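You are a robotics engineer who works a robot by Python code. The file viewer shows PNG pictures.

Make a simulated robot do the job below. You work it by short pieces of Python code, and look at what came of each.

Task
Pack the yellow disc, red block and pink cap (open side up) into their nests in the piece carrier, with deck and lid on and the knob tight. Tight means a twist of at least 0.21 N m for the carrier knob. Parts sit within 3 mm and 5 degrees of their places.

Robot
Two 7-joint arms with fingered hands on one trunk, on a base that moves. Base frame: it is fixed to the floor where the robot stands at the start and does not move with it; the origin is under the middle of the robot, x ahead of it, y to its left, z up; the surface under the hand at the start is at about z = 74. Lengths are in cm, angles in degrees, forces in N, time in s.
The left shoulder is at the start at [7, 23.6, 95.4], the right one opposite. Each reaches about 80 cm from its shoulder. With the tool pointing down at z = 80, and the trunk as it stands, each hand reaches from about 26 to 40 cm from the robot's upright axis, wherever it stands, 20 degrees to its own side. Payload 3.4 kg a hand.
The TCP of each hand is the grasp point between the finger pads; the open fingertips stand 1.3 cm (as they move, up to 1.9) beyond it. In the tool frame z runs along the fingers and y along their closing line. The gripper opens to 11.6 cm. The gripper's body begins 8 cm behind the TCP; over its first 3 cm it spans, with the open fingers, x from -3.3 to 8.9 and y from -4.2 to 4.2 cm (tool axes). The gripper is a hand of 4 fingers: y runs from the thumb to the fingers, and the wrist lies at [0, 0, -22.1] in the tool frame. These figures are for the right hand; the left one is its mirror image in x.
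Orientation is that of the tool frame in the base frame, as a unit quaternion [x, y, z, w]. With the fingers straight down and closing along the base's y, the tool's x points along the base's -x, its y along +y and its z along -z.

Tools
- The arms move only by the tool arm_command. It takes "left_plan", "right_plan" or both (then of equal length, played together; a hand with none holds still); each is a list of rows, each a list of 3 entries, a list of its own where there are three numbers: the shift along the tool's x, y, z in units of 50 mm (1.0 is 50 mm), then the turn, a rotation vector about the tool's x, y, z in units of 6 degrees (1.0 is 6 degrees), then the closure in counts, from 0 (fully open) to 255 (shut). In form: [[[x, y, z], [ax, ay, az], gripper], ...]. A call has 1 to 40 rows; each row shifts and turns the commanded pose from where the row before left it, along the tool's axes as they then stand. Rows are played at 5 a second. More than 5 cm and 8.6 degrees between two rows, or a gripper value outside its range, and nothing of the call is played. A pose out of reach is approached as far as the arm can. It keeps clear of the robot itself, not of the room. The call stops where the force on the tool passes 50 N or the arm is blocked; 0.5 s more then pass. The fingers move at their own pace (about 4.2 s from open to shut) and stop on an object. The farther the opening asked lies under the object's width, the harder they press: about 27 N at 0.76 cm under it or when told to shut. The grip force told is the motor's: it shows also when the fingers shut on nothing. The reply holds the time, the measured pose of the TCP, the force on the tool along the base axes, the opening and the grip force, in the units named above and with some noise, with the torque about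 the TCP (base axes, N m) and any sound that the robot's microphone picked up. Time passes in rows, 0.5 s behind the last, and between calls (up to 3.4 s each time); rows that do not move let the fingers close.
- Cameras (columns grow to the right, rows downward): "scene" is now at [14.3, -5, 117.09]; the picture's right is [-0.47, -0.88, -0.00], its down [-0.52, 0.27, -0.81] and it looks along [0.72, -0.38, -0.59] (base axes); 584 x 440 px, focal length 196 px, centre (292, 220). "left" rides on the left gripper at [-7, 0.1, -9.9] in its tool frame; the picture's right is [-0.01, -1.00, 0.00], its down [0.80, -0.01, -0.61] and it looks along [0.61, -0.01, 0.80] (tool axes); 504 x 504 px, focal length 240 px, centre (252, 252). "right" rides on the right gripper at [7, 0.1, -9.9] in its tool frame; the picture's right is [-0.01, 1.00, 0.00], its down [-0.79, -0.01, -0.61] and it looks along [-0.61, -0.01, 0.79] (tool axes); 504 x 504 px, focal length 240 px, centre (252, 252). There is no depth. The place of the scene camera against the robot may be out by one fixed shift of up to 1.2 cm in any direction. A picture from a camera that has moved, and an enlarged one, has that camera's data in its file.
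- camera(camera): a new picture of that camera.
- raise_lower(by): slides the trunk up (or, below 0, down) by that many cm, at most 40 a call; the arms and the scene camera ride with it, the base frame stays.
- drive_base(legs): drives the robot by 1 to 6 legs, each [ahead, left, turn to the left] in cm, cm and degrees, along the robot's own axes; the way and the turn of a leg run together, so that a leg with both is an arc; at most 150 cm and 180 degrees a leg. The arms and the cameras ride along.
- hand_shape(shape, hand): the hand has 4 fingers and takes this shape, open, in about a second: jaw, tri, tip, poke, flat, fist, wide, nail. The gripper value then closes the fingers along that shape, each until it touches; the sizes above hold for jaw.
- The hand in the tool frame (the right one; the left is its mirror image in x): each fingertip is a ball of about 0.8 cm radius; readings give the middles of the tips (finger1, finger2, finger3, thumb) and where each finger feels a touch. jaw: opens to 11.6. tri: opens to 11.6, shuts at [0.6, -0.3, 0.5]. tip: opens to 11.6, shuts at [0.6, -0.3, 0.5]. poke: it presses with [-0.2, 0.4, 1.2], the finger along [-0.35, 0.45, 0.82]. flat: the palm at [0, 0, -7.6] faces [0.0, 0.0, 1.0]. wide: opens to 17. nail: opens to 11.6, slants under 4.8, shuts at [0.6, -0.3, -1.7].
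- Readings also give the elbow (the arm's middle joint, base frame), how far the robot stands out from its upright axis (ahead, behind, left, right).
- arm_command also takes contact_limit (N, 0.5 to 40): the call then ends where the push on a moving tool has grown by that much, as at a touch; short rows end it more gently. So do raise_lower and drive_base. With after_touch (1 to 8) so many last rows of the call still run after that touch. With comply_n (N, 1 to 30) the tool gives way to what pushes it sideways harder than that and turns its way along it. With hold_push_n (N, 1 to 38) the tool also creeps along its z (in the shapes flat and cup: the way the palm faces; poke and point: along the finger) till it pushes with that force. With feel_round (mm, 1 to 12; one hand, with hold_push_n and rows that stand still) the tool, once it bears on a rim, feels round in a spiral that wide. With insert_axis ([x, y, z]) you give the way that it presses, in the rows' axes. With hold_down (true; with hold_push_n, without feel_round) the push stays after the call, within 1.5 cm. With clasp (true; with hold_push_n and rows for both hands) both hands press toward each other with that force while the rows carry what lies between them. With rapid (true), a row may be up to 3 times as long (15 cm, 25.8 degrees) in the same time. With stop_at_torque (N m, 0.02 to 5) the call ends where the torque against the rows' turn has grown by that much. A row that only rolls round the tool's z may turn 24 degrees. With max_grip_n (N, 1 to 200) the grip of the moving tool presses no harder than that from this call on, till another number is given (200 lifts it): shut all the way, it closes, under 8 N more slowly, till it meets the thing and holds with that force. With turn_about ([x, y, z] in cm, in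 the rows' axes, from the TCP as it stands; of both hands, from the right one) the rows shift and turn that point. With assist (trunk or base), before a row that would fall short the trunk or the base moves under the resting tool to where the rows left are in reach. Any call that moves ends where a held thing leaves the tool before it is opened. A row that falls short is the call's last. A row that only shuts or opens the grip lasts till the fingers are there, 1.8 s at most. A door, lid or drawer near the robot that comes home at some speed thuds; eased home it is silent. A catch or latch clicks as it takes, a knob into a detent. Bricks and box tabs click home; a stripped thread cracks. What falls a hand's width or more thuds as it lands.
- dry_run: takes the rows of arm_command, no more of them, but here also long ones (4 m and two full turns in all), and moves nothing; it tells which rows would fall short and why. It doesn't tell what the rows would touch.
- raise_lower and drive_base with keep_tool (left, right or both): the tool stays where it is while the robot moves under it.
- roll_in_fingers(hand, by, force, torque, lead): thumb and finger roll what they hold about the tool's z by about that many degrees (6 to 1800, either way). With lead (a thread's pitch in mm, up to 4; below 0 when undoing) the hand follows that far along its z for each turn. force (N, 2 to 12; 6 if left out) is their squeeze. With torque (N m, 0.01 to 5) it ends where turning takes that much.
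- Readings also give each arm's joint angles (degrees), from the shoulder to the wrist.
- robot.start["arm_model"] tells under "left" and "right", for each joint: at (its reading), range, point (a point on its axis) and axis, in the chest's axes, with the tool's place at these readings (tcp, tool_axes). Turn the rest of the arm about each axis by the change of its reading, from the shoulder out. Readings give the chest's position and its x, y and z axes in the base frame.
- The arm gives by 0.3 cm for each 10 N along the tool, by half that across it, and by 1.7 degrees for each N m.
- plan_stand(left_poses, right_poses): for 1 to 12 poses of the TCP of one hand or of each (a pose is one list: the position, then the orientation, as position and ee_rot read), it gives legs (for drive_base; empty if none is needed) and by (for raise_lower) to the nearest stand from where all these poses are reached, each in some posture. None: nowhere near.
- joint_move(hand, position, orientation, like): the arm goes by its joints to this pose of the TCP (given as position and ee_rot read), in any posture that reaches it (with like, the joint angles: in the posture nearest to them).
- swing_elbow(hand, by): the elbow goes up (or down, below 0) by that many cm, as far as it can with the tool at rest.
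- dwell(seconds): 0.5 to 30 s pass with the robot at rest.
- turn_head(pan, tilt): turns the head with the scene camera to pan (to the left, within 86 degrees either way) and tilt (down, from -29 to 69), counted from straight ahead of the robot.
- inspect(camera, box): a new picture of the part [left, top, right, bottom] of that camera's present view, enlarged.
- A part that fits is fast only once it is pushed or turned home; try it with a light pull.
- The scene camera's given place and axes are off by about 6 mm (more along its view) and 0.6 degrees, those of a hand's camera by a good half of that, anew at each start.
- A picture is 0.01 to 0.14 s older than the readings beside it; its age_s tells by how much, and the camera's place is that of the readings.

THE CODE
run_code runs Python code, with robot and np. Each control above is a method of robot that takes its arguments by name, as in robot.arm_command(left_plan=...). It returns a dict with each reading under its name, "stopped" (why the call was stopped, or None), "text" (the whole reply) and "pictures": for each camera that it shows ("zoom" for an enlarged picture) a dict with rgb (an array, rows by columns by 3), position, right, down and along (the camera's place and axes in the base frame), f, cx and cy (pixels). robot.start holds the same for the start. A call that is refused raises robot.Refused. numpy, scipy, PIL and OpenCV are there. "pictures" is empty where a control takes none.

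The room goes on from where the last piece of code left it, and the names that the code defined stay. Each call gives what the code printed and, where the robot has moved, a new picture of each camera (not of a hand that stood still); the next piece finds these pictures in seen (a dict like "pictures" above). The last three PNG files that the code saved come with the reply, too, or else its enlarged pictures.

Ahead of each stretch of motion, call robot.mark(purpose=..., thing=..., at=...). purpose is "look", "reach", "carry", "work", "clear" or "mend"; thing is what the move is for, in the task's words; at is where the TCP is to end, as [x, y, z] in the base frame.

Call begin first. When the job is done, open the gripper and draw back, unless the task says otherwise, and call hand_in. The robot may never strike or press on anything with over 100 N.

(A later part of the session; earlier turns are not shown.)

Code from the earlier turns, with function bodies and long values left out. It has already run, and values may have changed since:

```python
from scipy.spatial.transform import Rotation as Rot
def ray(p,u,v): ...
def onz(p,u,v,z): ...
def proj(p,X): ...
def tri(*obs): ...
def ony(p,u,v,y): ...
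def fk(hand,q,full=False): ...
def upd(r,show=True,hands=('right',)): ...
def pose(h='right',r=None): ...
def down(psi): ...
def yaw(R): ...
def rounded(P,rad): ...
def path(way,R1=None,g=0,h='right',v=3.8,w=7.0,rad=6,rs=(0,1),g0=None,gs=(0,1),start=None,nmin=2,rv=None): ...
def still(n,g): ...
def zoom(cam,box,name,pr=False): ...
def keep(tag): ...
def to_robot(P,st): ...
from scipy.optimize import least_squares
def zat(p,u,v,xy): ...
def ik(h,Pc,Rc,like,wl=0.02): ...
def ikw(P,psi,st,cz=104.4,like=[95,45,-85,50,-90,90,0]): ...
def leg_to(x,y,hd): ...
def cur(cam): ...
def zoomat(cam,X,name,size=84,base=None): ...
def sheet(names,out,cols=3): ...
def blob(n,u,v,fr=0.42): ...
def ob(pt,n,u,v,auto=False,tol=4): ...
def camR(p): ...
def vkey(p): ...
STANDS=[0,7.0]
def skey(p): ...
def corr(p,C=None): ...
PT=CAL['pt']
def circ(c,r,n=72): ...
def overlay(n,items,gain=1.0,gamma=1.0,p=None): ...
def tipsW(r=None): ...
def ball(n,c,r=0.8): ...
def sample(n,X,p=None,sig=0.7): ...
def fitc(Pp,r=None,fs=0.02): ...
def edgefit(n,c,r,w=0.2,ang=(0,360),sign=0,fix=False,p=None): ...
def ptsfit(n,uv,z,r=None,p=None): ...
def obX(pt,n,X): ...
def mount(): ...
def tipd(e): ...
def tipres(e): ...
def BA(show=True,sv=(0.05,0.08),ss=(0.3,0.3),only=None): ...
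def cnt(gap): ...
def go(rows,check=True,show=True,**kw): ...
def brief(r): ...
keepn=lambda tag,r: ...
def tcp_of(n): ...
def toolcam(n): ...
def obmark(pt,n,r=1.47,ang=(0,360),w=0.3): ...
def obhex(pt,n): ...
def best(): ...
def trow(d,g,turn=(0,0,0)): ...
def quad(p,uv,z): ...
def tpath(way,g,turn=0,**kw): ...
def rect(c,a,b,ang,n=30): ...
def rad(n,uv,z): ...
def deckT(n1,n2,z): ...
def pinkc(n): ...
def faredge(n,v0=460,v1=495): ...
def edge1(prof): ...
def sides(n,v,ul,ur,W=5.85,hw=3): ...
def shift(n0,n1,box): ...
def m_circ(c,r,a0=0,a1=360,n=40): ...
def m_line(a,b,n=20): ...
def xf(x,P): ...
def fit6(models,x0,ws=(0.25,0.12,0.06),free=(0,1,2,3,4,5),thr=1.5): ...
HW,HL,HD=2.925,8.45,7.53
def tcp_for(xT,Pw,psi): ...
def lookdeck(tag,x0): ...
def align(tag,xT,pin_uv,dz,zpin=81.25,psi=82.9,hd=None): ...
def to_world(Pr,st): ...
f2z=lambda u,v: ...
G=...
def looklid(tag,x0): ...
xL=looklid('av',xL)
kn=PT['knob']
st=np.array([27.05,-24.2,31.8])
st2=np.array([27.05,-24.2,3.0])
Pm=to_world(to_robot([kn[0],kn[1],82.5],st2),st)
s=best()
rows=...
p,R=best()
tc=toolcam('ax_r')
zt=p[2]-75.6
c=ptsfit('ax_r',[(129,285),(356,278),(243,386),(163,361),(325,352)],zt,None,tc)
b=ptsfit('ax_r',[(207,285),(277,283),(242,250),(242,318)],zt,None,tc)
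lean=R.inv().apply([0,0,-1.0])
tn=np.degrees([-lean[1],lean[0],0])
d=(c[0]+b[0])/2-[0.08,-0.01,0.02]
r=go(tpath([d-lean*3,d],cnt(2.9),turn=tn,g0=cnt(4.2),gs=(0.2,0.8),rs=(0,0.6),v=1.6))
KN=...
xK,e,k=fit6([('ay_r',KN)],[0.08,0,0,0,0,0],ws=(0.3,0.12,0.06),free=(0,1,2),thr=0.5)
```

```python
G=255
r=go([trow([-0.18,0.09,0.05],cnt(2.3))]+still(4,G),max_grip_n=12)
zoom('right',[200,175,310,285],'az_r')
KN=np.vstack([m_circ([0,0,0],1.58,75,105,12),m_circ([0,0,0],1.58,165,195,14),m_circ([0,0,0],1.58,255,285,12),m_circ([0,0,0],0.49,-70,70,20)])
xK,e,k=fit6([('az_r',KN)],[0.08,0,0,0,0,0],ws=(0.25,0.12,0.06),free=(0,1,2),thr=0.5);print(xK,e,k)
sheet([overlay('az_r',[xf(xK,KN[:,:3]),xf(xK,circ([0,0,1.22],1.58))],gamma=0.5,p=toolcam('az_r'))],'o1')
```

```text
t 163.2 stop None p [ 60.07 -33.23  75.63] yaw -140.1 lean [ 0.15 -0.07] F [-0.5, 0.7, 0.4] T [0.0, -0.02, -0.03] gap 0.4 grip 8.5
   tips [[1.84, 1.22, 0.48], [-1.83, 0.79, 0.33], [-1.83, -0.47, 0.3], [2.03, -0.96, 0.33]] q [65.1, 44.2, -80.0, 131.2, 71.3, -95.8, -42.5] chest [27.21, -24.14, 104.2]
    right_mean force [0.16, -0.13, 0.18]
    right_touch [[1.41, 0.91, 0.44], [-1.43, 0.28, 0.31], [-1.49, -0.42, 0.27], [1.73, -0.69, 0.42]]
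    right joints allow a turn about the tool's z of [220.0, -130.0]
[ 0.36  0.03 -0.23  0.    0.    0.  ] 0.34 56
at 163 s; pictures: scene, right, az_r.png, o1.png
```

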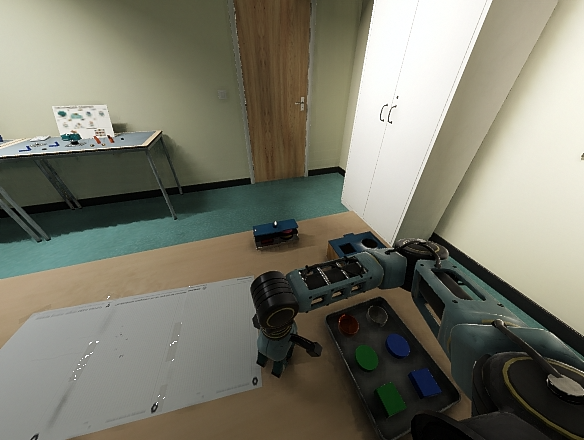

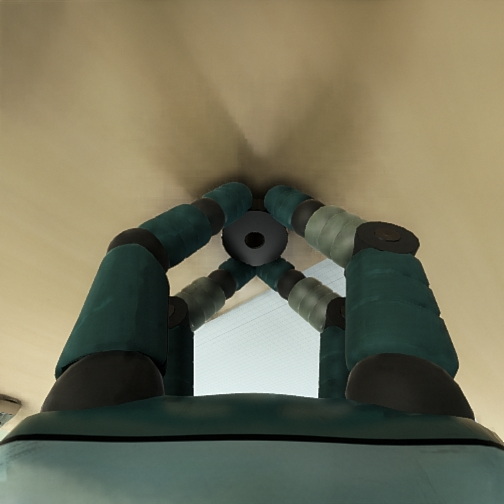

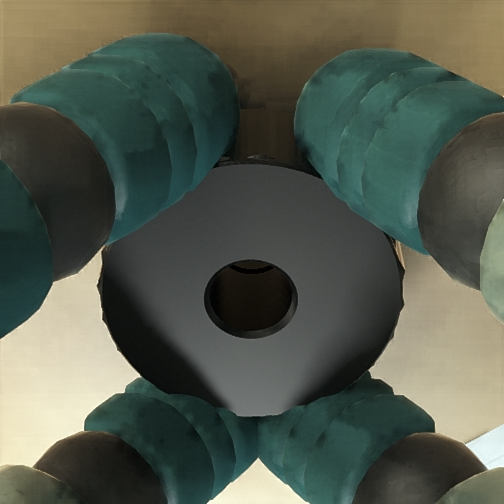

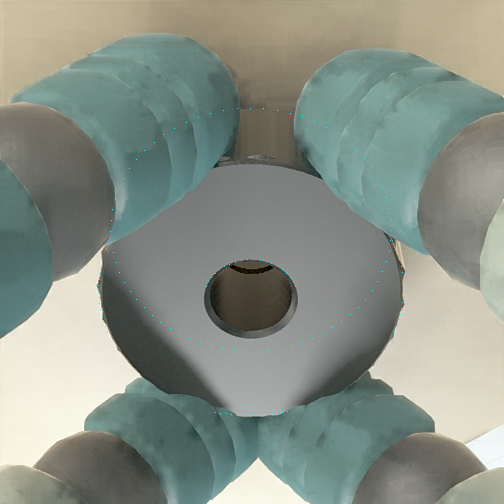

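```python
def knobfit(n,pts,x0):
    tc=toolcam(n)
    def f(y):
        x=np.r_[y,0];R=Rot.from_rotvec(np.radians(x[3:]));res=[]
        for (rr,zz),uvs in pts:
            for u,v in uvs:
                o,d=ray(tc,u,v);o=R.inv().apply(o-x[:3]);d=R.inv().apply(d);P=o+d*(zz-o[2])/d[2];res.append(np.hypot(P[0],P[1])-rr)
        return np.array(res)
    s=least_squares(f,x0[:5]);return np.r_[s.x,0],np.abs(s.fun).max().round(3)
tc=toolcam('ay_r');x0=np.array([-0.13,0.09,0.06,0,0,0])
print('top face r',edgefit('ay_r',x0[:3],1.55,w=0.06,ang=(-60,60),sign=-1,p=tc,fix=True),np.linalg.norm((onz(tc,258,195,0.06)-x0[:3])[:2]),'chamfer',edgefit('ay_r',x0[:3],0.49,w=0.04,sign=1,p=tc))
KN=np.vstack([m_circ([0,0,0],1.58,85,130,14),m_circ([0,0,0],1.58,170,190,10),m_circ([0,0,0],1.58,230,275,14),m_circ([0,0,0],1.545,-12,12,10),m_circ([0,0,0],0.49,0,360,30)])
for n,x in (('ay_r',x0),('az_r',xK)): print(n,fit6([(n,KN)],x,ws=(0.06,0.04),free=(0,1,2,3,4),thr=0.5))
robot.mark(purpose='carry',thing='knob',at=[98.8,-47.6,83.4])
r=go(tpath([[0,0,-1.5]],G,v=0.6))
zoom('right',[200,175,310,285],'ba_r')
xK,e,k=fit6([('ba_r',KN)],xK,ws=(0.15,0.06,0.04),free=(0,1,2,3,4),thr=0.5);print(xK,e,k)
zoomat('left',pose()[0],'ba_l',50);zoomat('scene',pose()[0],'ba_s',40)
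sheet([overlay('ba_r',[xf(xK,KN[:,:3])],gamma=0.5,p=toolcam('ba_r')),overlay('ba_l',[],gamma=0.6),overlay('ba_s',[],gamma=0.6)],'o1')
```

```text
top face r (array([-0.11,  0.09,  0.06]), 1.55, 0.005) 1.5675182157432093 chamfer (array([-0.14,  0.09,  0.06]), 0.497, 0.002)
ay_r (array([-0.08,  0.09, -0.  ,  0.17,  0.14,  0.  ]), 0.31, 78)
az_r (array([ 0.33,  0.02, -0.17, -0.67, -1.37,  0.  ]), 0.31, 77)
t 164.8 stop None p [ 60.21 -33.26  77.13] yaw -140.1 lean [ 0.19 -0.18] F [0.4, -0.4, 1.1] T [-0.01, 0.02, -0.02] gap 0.4 grip 8.6
   tips [[1.84, 1.22, 0.48], [-1.83, 0.79, 0.33], [-1.83, -0.47, 0.3], [2.03, -0.96, 0.33]] q [66.5, 44.2, -78.2, 132.0, 73.8, -97.4, -42.0] chest [27.21, -24.14, 104.2]
    right_touch [[1.51, 0.89, 0.37], [-1.55, 0.37, 0.35], [-1.51, -0.41, 0.39], [1.59, -0.76, 0.44]]
    right joints allow a turn about the tool's z of [220.0, -130.0]
[ 0.33  0.02 -0.17 -0.72 -1.38  0.  ] 0.3 76
at 165 s; pictures: scene, right, ba_l.png, ba_s.png, o1.png
```

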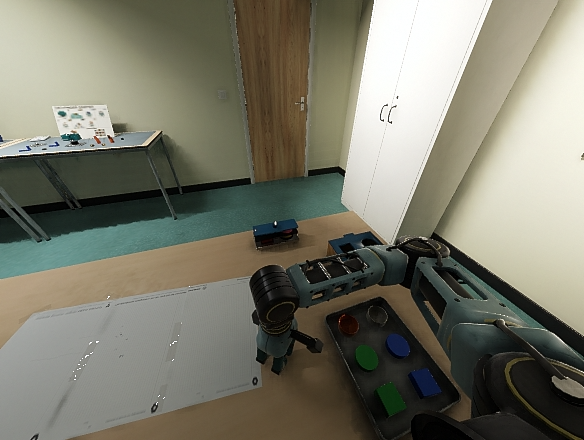

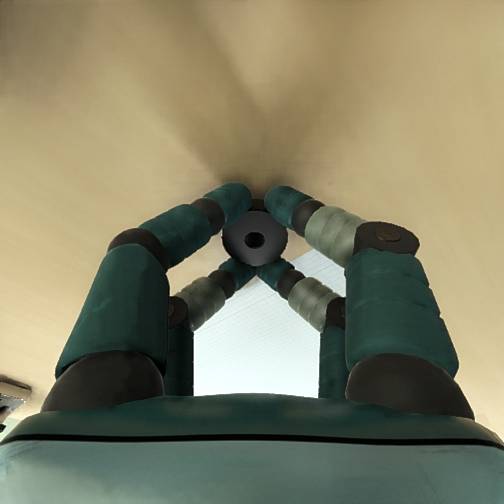

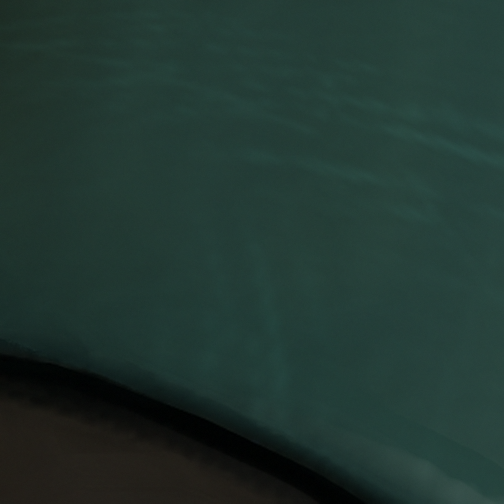

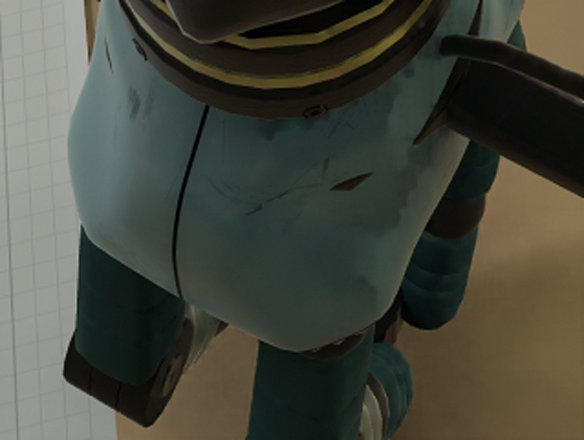

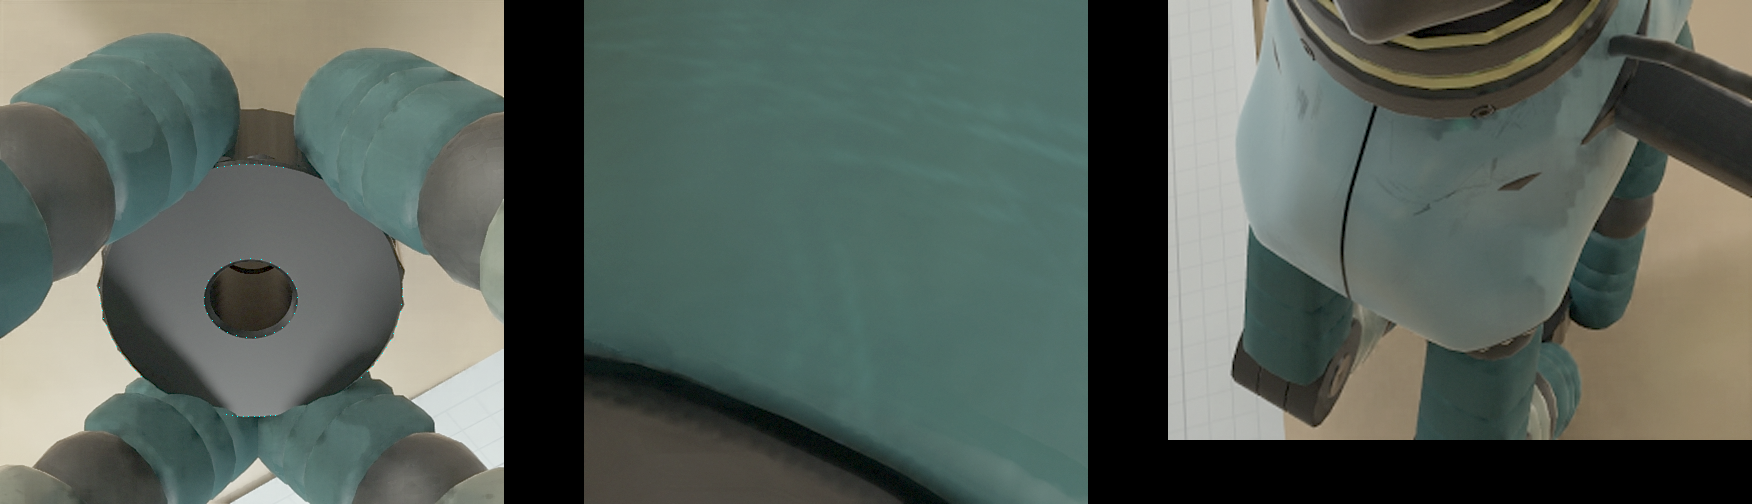

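```python
s=best()
r=go(path([s[0]+[1,0,5],s[0]+[8,-6,9]],down(-125),G,start=s,rad=4,v=3))
r=upd(robot.drive_base(legs=[[0,0,28.6]]),False);brief(r);print(r['robot x, y, heading']);STANDS.append(r['time']-0.1)
assert r['stopped'] is None
s=best();Pt=np.array([98.78,-47.62,85.6])-down(-97).apply([0.3,0.03,0])
rows=path([Pt+[-1.5,0.5,1.5],Pt],down(-97),G,start=s,rad=3,rs=(0,0.85),v=3.4)
r=go(rows)
def lookknob(tag):
    zoom('right',[200,175,310,285],tag+'_r');zoom('right',[130,0,380,250],tag+'_r2');zoom('right',[150,140,360,350],tag+'_r3');zoomat('scene',[98.8,-47.5,81],tag+'_s',55)
lookknob('bb');print(best()[0])
sheet([overlay('bb_r',[],gamma=0.5),overlay('bb_r2',[],gamma=0.7),overlay('bb_r3',[],gamma=0.7),overlay('bb_s',[],gamma=0.6)],'o1',2)
```

```text
t 166.8 stop None p [ 68.19 -39.25  86.  ] yaw -125.0 lean [-0.31  0.1 ] F [-0.3, 0.5, -0.2] T [0.0, 0.01, 0.0] gap 0.34 grip 8.7
   tips [[1.91, 1.19, 0.34], [-1.83, 0.79, 0.33], [-1.83, -0.47, 0.3], [1.98, -0.73, 0.34]] q [75.7, 50.8, -66.9, 119.6, 88.1, -104.6, -75.3] chest [27.22, -24.16, 104.2]
    right_touch [[1.44, 0.85, 0.42], [-1.45, 0.23, 0.33], [-1.53, -0.36, 0.3], [1.51, -0.62, 0.5]]
    right joints allow a turn about the tool's z of [240.0, -90.0]
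t 168.4 stop None p [ 70.4  -17.55  85.99] yaw -96.3 lean [-0.17 -0.15] F [0.0, 1.0, 0.0] T [0.0, 0.0, 0.01] gap 0.34 grip 8.2
   tips [[1.91, 1.19, 0.34], [-1.83, 0.79, 0.33], [-1.83, -0.47, 0.3], [1.98, -0.73, 0.34]] q [75.7, 50.8, -67.0, 119.6, 88.0, -104.7, -75.3] chest [27.0, -23.98, 104.3]
    right_touch [[1.42, 0.87, 0.39], [-1.57, 0.28, 0.28], [-1.46, -0.37, 0.29], [1.64, -0.73, 0.43]]
[27.46, -24.3, 31.5]
t 172.3 stop None p [ 98.84 -47.51  85.58] yaw -96.6 lean [-0.09 -0.24] F [0.4, -0.5, -0.6] T [0.01, 0.03, -0.02] gap 0.47 grip 8.4
   tips [[1.89, 1.2, 0.54], [-1.83, 0.79, 0.33], [-1.83, -0.47, 0.3], [1.98, -0.73, 0.34]] q [78.4, 66.1, -62.9, 54.6, 76.3, -100.6, -155.6] chest [27.24, -24.12, 104.4]
    right_touch [[1.35, 0.96, 0.41], [-1.5, 0.27, 0.3], [-1.52, -0.4, 0.32], [1.62, -0.63, 0.39]]
    right joints allow a turn about the tool's z of [330.0, -10.0]
[ 98.81 -47.49  85.55]
at 172 s; pictures: scene, right, left, bb_r3.png, bb_s.png, o1.png
```

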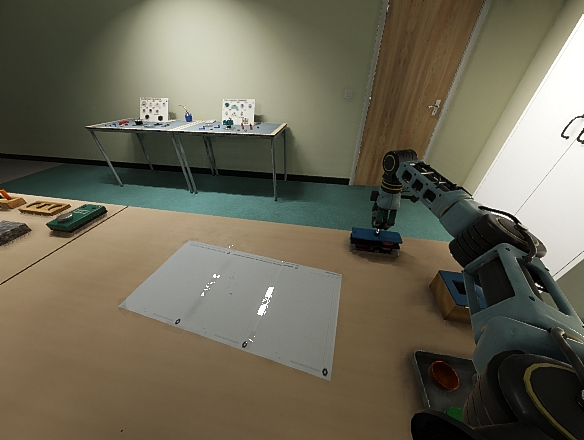

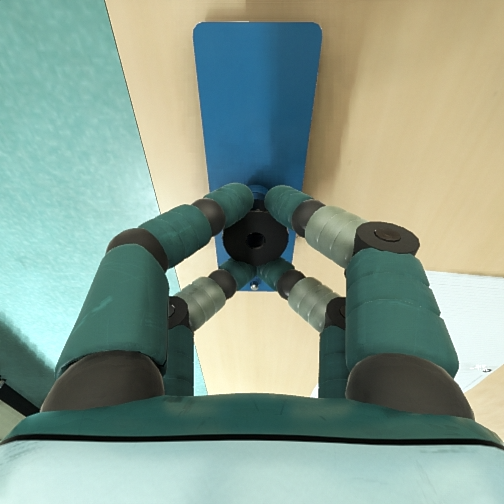

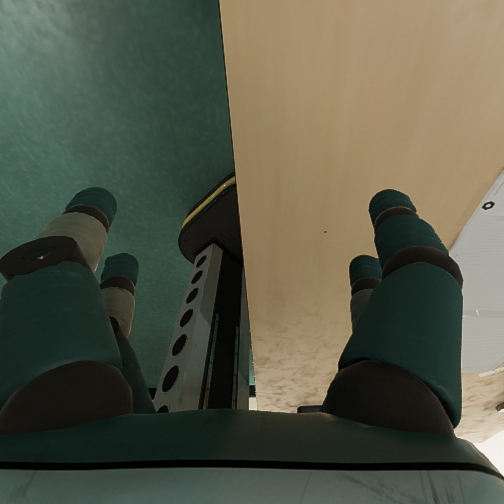

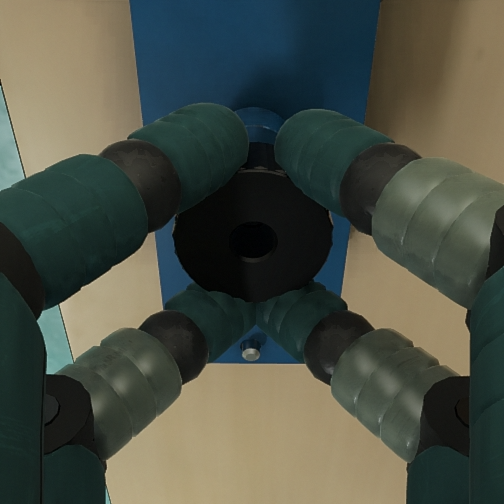

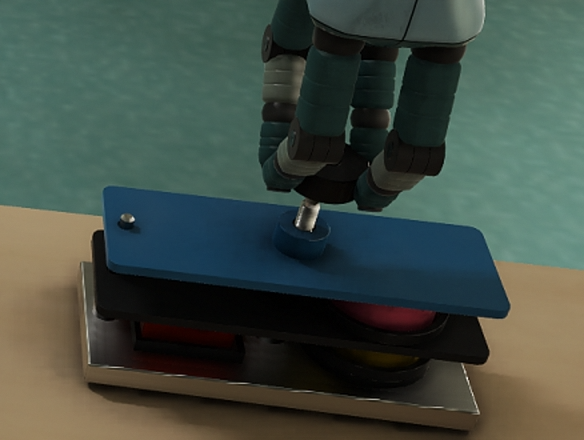

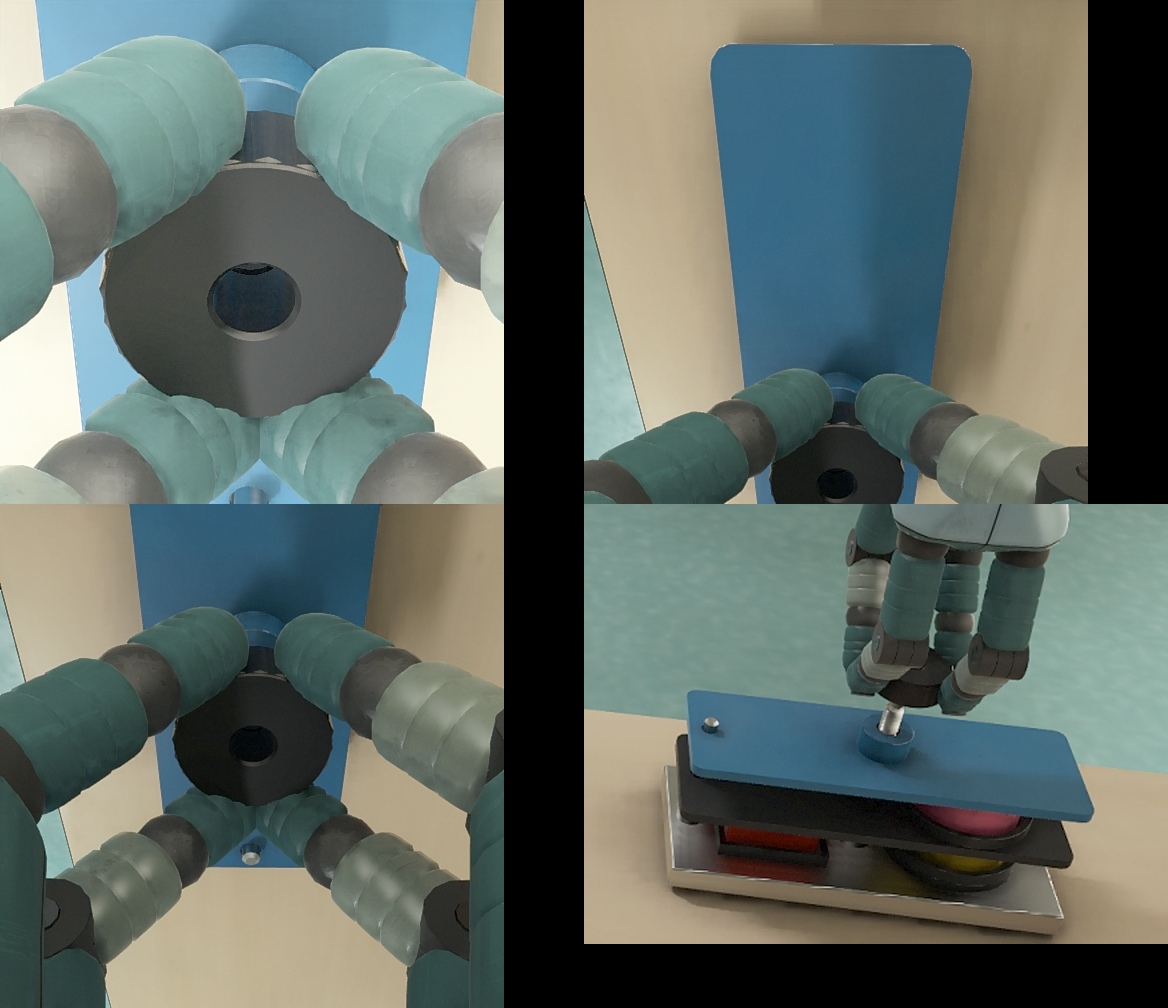

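```python
LR=np.vstack([m_line([2,HW,0],[7.7,HW,0]),m_line([2,-HW,0],[7.7,-HW,0]),m_line([-5.2,HW,0],[-3.5,HW,0],10),m_line([-5.2,-HW,0],[-3.5,-HW,0],10),
  m_line([8.42,-2.3,0],[8.42,2.3,0]),m_line([-8.48,-1.1,0],[-8.48,1.1,0],10),m_circ([0,0,0],1.1,-18,30,12),m_circ([0,0,-0.9],1.08,-18,18,10)])
xR,e,k=fit6([(n,LR) for n in('bb_r','bb_r2','bb_r3')],[0.1,0.1,4.8,0,0,0.5],ws=(0.35,0.15,0.06),free=(0,1,2,5));print(xR,e,k)
xR,e,k=fit6([(n,LR) for n in('bb_r','bb_r2','bb_r3')],xR,ws=(0.15,0.06));print(xR,e,k)
xK,e,k=fit6([('bb_r',KN)],xK,ws=(0.12,0.06,0.04),free=(0,1,2,3,4),thr=0.5);print(xK,e,k,'knob foot',xf(xK,[0,0,1.6]))
p,R=best();up=R.inv().apply([0,0,1.0]);print('stud top',xR[:3]+up*2.45)
tc=toolcam('bb_r');print('hub foot edge',onz(tc,262,43,xR[2]),'hub top edge',onz(tc,262,78,xR[2]-0.85))
sheet([overlay(n,[xf(xR,LR[:,:3]),xf(xK,KN[:,:3])],gamma=0.6,p=toolcam(n)) for n in('bb_r','bb_r2','bb_r3')],'o1')
```

```text
[0.08 0.07 4.72 0.   0.   0.7 ] 0.35 172
[ 0.07  0.06  4.74 -0.41  0.35  0.68] 0.32 178
[ 0.32  0.06 -0.19  1.12 -0.5   0.  ] 0.33 77 knob foot [0.3  0.03 1.4 ]
stud top [0.08 0.07 2.29]
hub foot edge [1.18 0.18 4.74] hub top edge [1.04 0.17 3.89]
at 172 s; pictures: o1.png
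```

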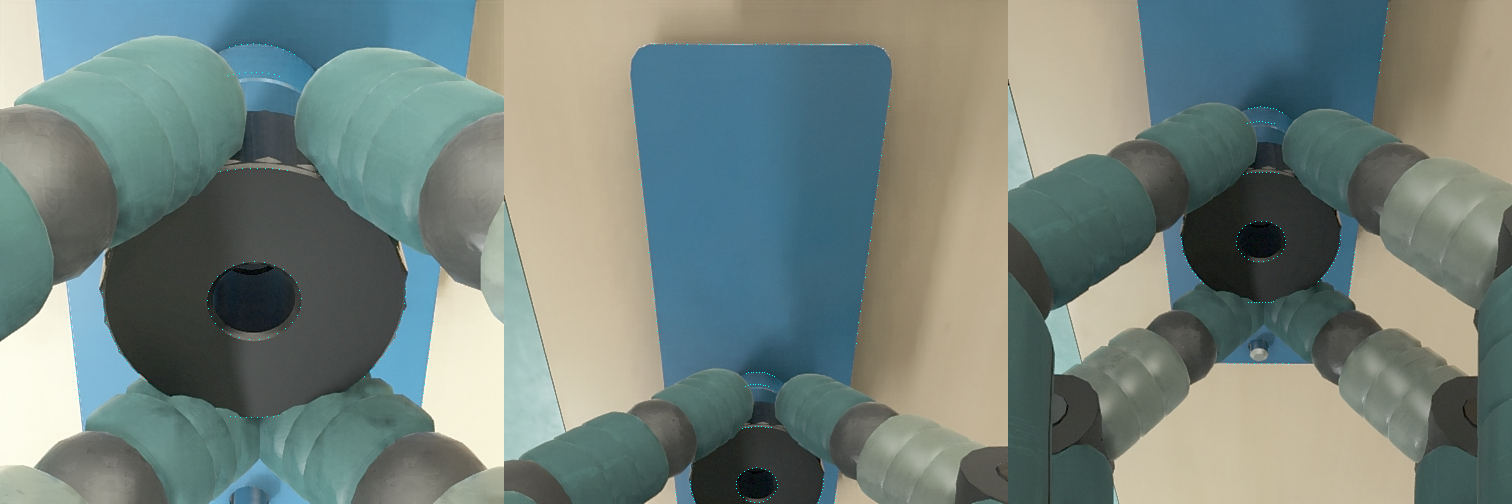

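```python
rows=[trow([-0.14,0.02,0.2],G),trow([-0.1,0,0.25],G)]+[trow([0,0,0.2],G)]*11
r=go(rows,contact_limit=4)
lookknob('bc');print(best()[0])
def fitboth(tag,xR0,xK0):
    xR,e,k=fit6([(tag+n,LR) for n in('_r','_r2','_r3')],xR0,ws=(0.3,0.15,0.06),free=(0,1,2,5));print('lid',xR,e,k)
    xK,e,k=fit6([(tag+'_r',KN)],xK0,ws=(0.15,0.06,0.04),free=(0,1,2,3,4),thr=0.5);print('knob',xK,e,k,'knob top over lid',(xR[2]-xK[2]).round(2))
    return xR,xK
xR,xK=fitboth('bc',[0.3,0.05,best()[0][2]-80.8,0,0,0.7],xK)
sheet([overlay('bc_r',[],gamma=0.5),overlay('bc_s',[],gamma=0.6)],'o1',2)
```

```text
t 174.1 stop stopped in row 7 (right hand): the force on the tool changed by as much as was asked; the commanded pose now lies on the row's line, as far along as the tool got p [ 98.86 -47.42  84.69] yaw -96.6 lean [-0.02 -0.32] F [0.0, -1.0, 1.7] T [-0.01, 0.0, 0.01] gap 0.43 grip 11.4
   tips [[1.83, 1.19, 0.43], [-1.83, 0.79, 0.33], [-1.83, -0.47, 0.3], [1.98, -0.73, 0.34]] q [77.1, 66.1, -62.8, 55.2, 76.6, -99.6, -154.9] chest [27.23, -24.13, 104.4]
    right_touch [[1.35, 0.92, 0.42], [-1.61, 0.31, 0.4], [-1.5, -0.28, 0.3], [1.55, -0.6, 0.37]]
    right joints allow a turn about the tool's z of [330.0, -10.0]
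    stopped in row 7 (right hand) the force on the tool changed by as much as was asked; the commanded pose now lies on the row's line, as far along as the tool got
[ 98.85 -47.28  84.74]
lid [0.33 0.05 3.92 0.   0.   0.64] 0.4 165
knob [ 0.31  0.05 -0.21  1.17 -0.76  0.  ] 0.34 76 knob top over lid 4.13
at 174 s; pictures: scene, right, bc_r3.png, bc_s.png, o1.png
```

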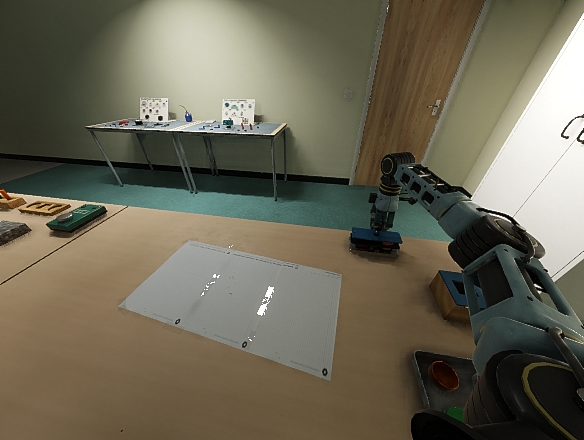

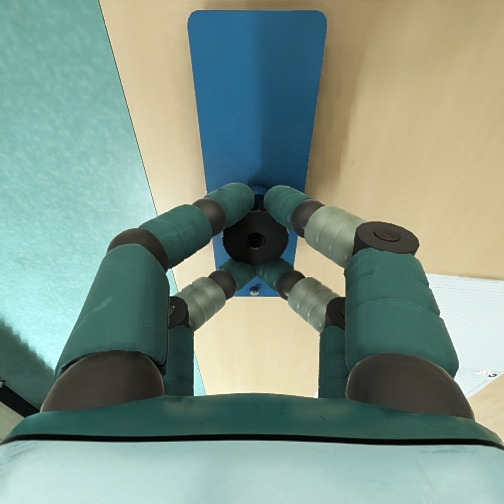

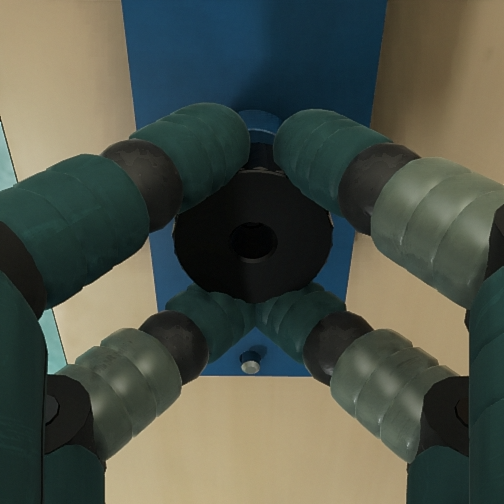

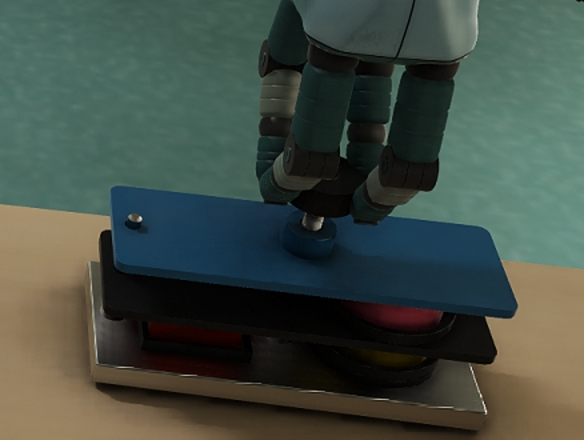

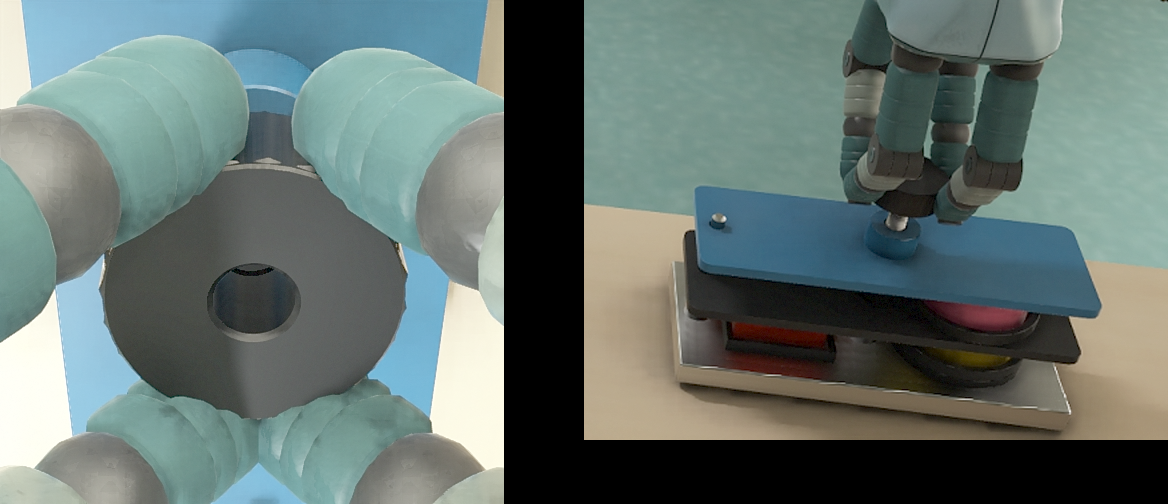

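```python
robot.mark(purpose='work',thing='carrier knob',at=[98.8,-47.5,83.2])
def rolls(total,g,step=20,dz=0):
    prof=[0.35,0.7];n=max(1,int(np.ceil(abs(total)/step-2*sum(prof))));w=np.array(prof+[1]*n+prof[::-1]);w/=w.sum()
    return [trow([0,0,dz*x],g,[0,0,total*x]) for x in w]
try:
    r=go(rolls(178,G,18),check=False,hold_push_n=4,turn_about=[0.23,0.02,0],stop_at_torque=0.15)
except robot.Refused as ex:
    print('refused',ex);r=go(rolls(178,G,8),check=False,hold_push_n=4,turn_about=[0.23,0.02,0],stop_at_torque=0.15)
print(r['text'][-600:])
lookknob('bd');print(best()[0])
sheet([overlay('bd_r',[],gamma=0.5),overlay('bd_s',[],gamma=0.6)],'o1',2)
```

```text
t 177.2 stop None p [ 98.68 -47.69  83.95] yaw 85.1 lean [-0.07  0.25] F [-0.5, -1.6, 0.8] T [0.03, -0.03, 0.06] gap 0.38 grip 9.6
   tips [[1.83, 1.19, 0.43], [-1.83, 0.79, 0.33], [-1.83, -0.47, 0.3], [1.98, -0.73, 0.34]] q [67.7, 64.3, -47.6, 55.0, 69.4, -102.1, 21.5] chest [27.2, -24.13, 104.41]
    right_touch [[1.39, 0.94, 0.35], [-1.58, 0.27, 0.29], [-1.52, -0.35, 0.39], [1.62, -0.57, 0.38]]
    right joints allow a turn about the tool's z of [150.0, -190.0]
79, 0.33], [-1.83, -0.47, 0.3], [1.98, -0.73, 0.34]]
right_touch: [[1.39, 0.94, 0.35], [-1.58, 0.27, 0.29], [-1.52, -0.35, 0.39], [1.62, -0.57, 0.38]]
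right_joint angles: [67.7, 64.3, -47.6, 55.0, 69.4, -102.1, 21.5]
right_elbow: [69.32, -53.65, 100.81]
right joints allow a turn about the tool's z of: [150.0, -190.0]
trunk travel left (down, up): [-55.0, 39.0]
robot x, y, heading: [27.45, -24.3, 31.5]
stands out: [55.4, 26.3, 57.3, 62.9]
chest position: [27.2, -24.13, 104.41]
chest axes: [[0.8516, 0.5242, -0.0017], [-0.5242, 0.8516, 0.0003], [0.0016, 0.0006, 1.0]]
head pan, tilt: [-27.9, 35.7]
[ 98.72 -47.71  83.97]
at 177 s; pictures: scene, right, bd_r3.png, bd_s.png, o1.png
```

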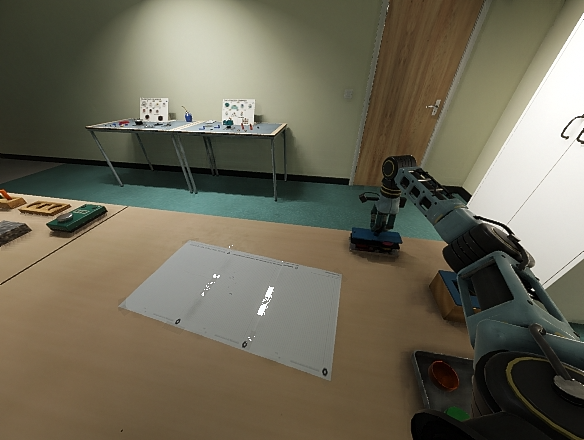

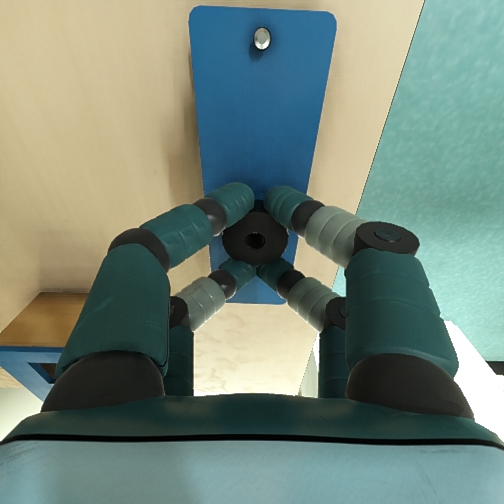

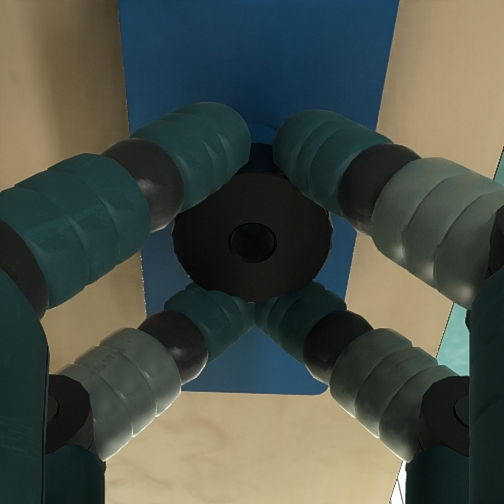

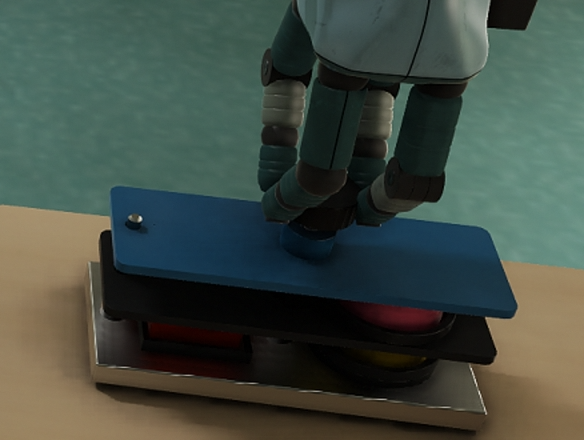

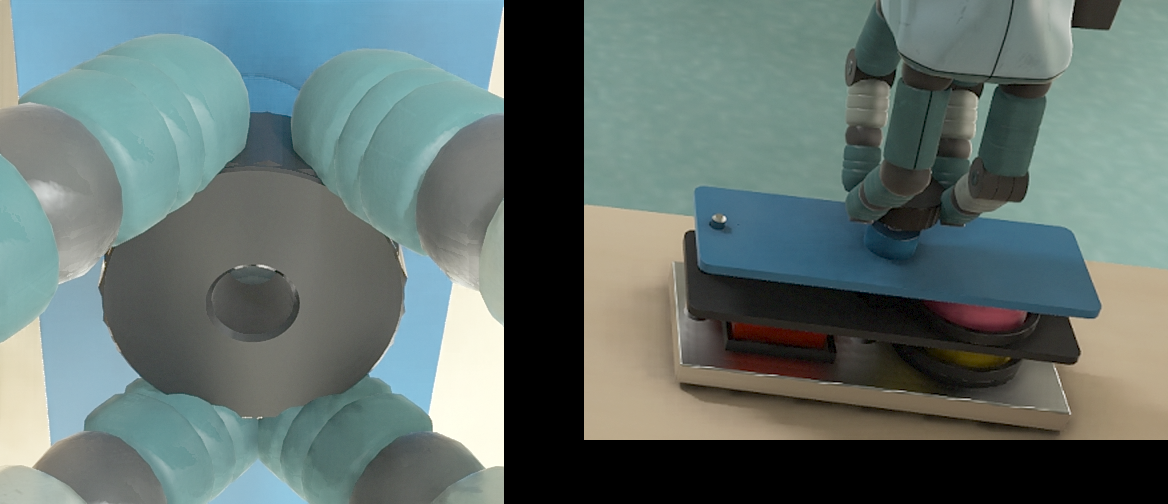

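```python
r=go([trow([0,0,0.1],G)]*2+still(2,G),check=False,hold_push_n=4)
print(best()[0]);zoom('right',[200,175,310,285],'be0_r')
r=go(rolls(140,G,18),check=False,hold_push_n=4,turn_about=[0.23,0.02,0],stop_at_torque=0.15)
lookknob('be');print(best()[0])
sheet([overlay('be0_r',[],gamma=0.5),overlay('be_r',[],gamma=0.5),overlay('be_s',[],gamma=0.6)],'o1',3)
```

```text
t 178.1 stop None p [ 98.67 -47.68  83.91] yaw 85.1 lean [-0.07  0.25] F [1.6, -0.9, 3.4] T [0.06, -0.01, 0.04] gap 0.41 grip 12.0
   tips [[1.83, 1.19, 0.43], [-1.83, 0.79, 0.33], [-1.83, -0.47, 0.3], [1.96, -0.66, 0.42]] q [67.5, 64.3, -47.5, 55.0, 69.4, -102.0, 21.5] chest [27.15, -24.02, 104.3]
    right_mean force [0.78, -1.05, 4.89]
    right_touch [[1.35, 0.87, 0.39], [-1.52, 0.29, 0.26], [-1.48, -0.35, 0.33], [1.57, -0.58, 0.31]]
    right joints allow a turn about the tool's z of [150.0, -190.0]
[ 98.71 -47.7   83.93]
t 180.8 stop None p [ 98.77 -47.37  83.95] yaw -54.9 lean [-0.   -0.26] F [2.1, -2.3, 3.2] T [-0.05, -0.02, 0.05] gap 0.43 grip 11.0
   tips [[1.83, 1.19, 0.43], [-1.83, 0.79, 0.33], [-1.83, -0.47, 0.3], [1.96, -0.66, 0.42]] q [60.7, 60.3, -32.9, 55.6, 59.5, -106.1, 160.2] chest [27.16, -24.05, 104.31]
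    right_touch [[1.39, 0.95, 0.38], [-1.58, 0.28, 0.27], [-1.48, -0.36, 0.27], [1.5, -0.51, 0.41]]
    right joints allow a turn about the tool's z of [10.0, -330.0]
[ 98.68 -47.3   83.92]
at 181 s; pictures: scene, right, be_r3.png, be_s.png, o1.png
```

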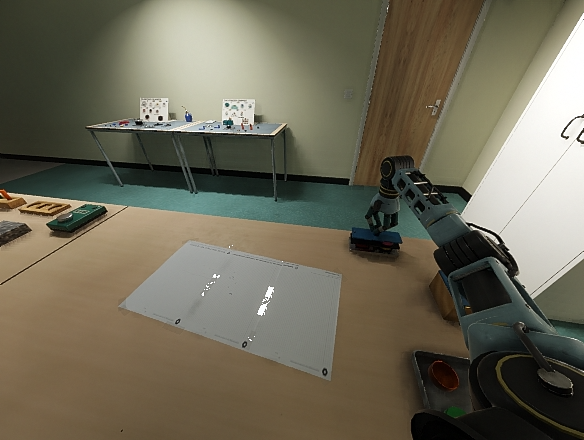

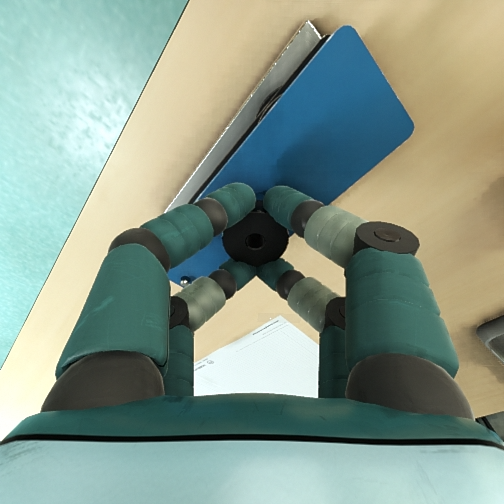

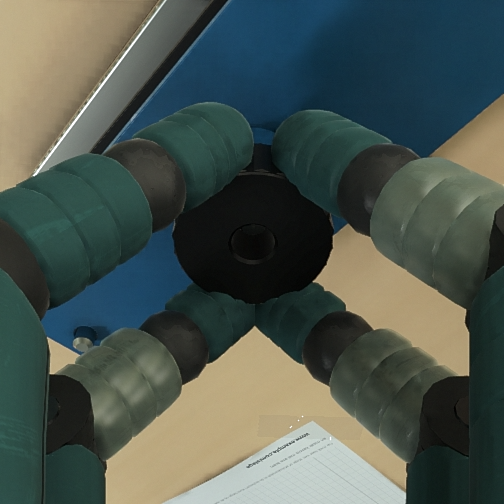

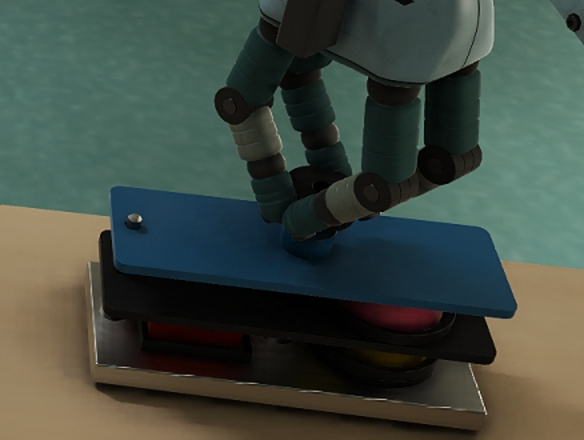

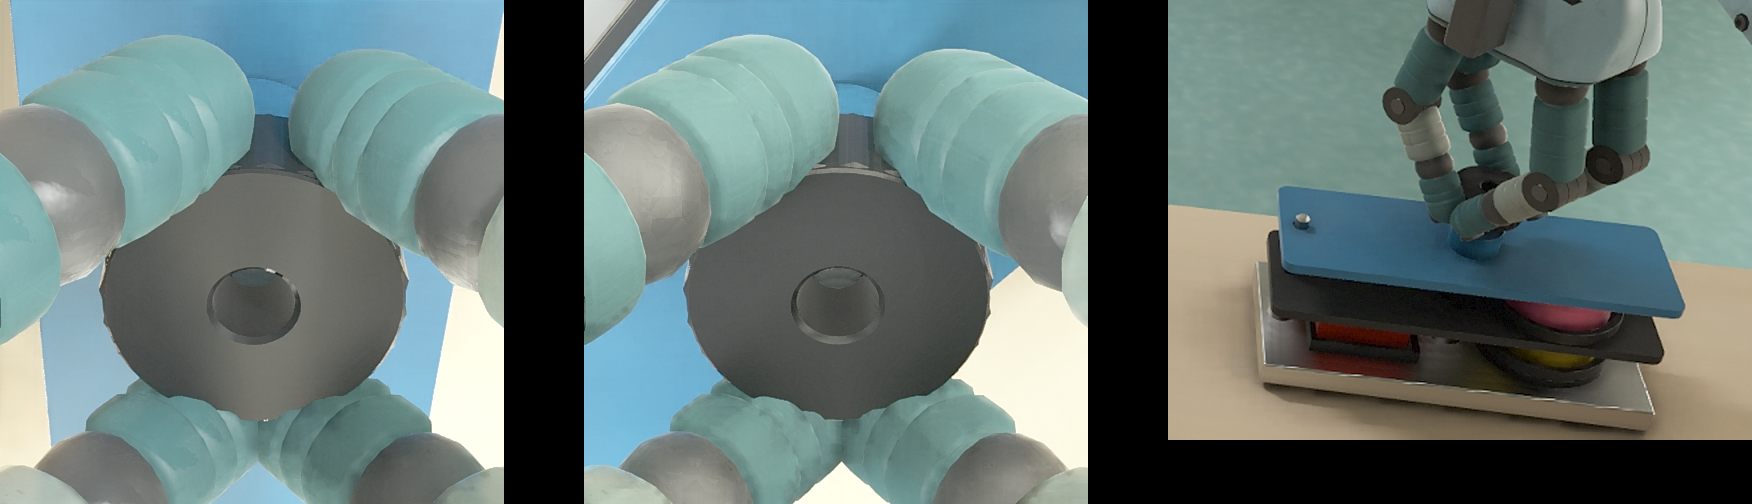

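```python
GO=cnt(2.8)
rows=[trow([0,0,0],GO),trow([0.22,0.03,-0.05],GO)]+rolls(-318,GO,23)
r=go(rows)
KF=np.vstack([m_circ([0,0,0],1.58,80,280,50),m_circ([0,0,0],1.545,-60,60,24),m_circ([0,0,0],0.49,0,360,30)])
lookknob('bf');p,R=best();print(p,r['right_elbow'])
xR,e,k=fit6([('bf'+n,LR) for n in('_r','_r2','_r3')],[0.1,0.0,p[2]-80.8,0,0,yaw(R)+97.3],ws=(0.3,0.15,0.06),free=(0,1,2,5));print('lid',xR,e,k)
xK,e,k=fit6([('bf_r',KF)],[0.1,0,-0.2,0,0,0],ws=(0.3,0.12,0.06,0.04),free=(0,1,2,3,4),thr=0.5);print('knob',xK,e,k,'top over lid',(xR[2]-xK[2]).round(2))
sheet([overlay('bf_r',[xf(xK,KF[:,:3])],gamma=0.5,p=toolcam('bf_r')),overlay('bf_s',[],gamma=0.55)],'o1',3)
```

```text
t 187.3 stop None p [ 98.82 -47.38  83.91] yaw -96.9 lean [0.01 0.16] F [-0.6, 0.0, 0.5] T [-0.01, 0.0, 0.0] gap 2.88 grip 0.2
   tips [[1.92, 2.2, 0.47], [-1.9, 2.29, 0.4], [-1.88, -2.27, 0.51], [1.9, -2.17, 0.36]] q [68.7, 64.8, -50.3, 55.6, 71.0, -101.0, -155.6] chest [27.14, -24.14, 104.56]
    right joints allow a turn about the tool's z of [330.0, -10.0]
[ 98.76 -47.47  83.79] [69.38, -53.93, 101.16]
lid [0.26 0.06 3.02 0.   0.   0.57] 0.49 168
knob [ 0.37  0.02 -0.36  0.06 -0.13  0.  ] 0.45 96 top over lid 3.38
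at 187 s; pictures: scene, right, bf_r3.png, bf_s.png, o1.png
```

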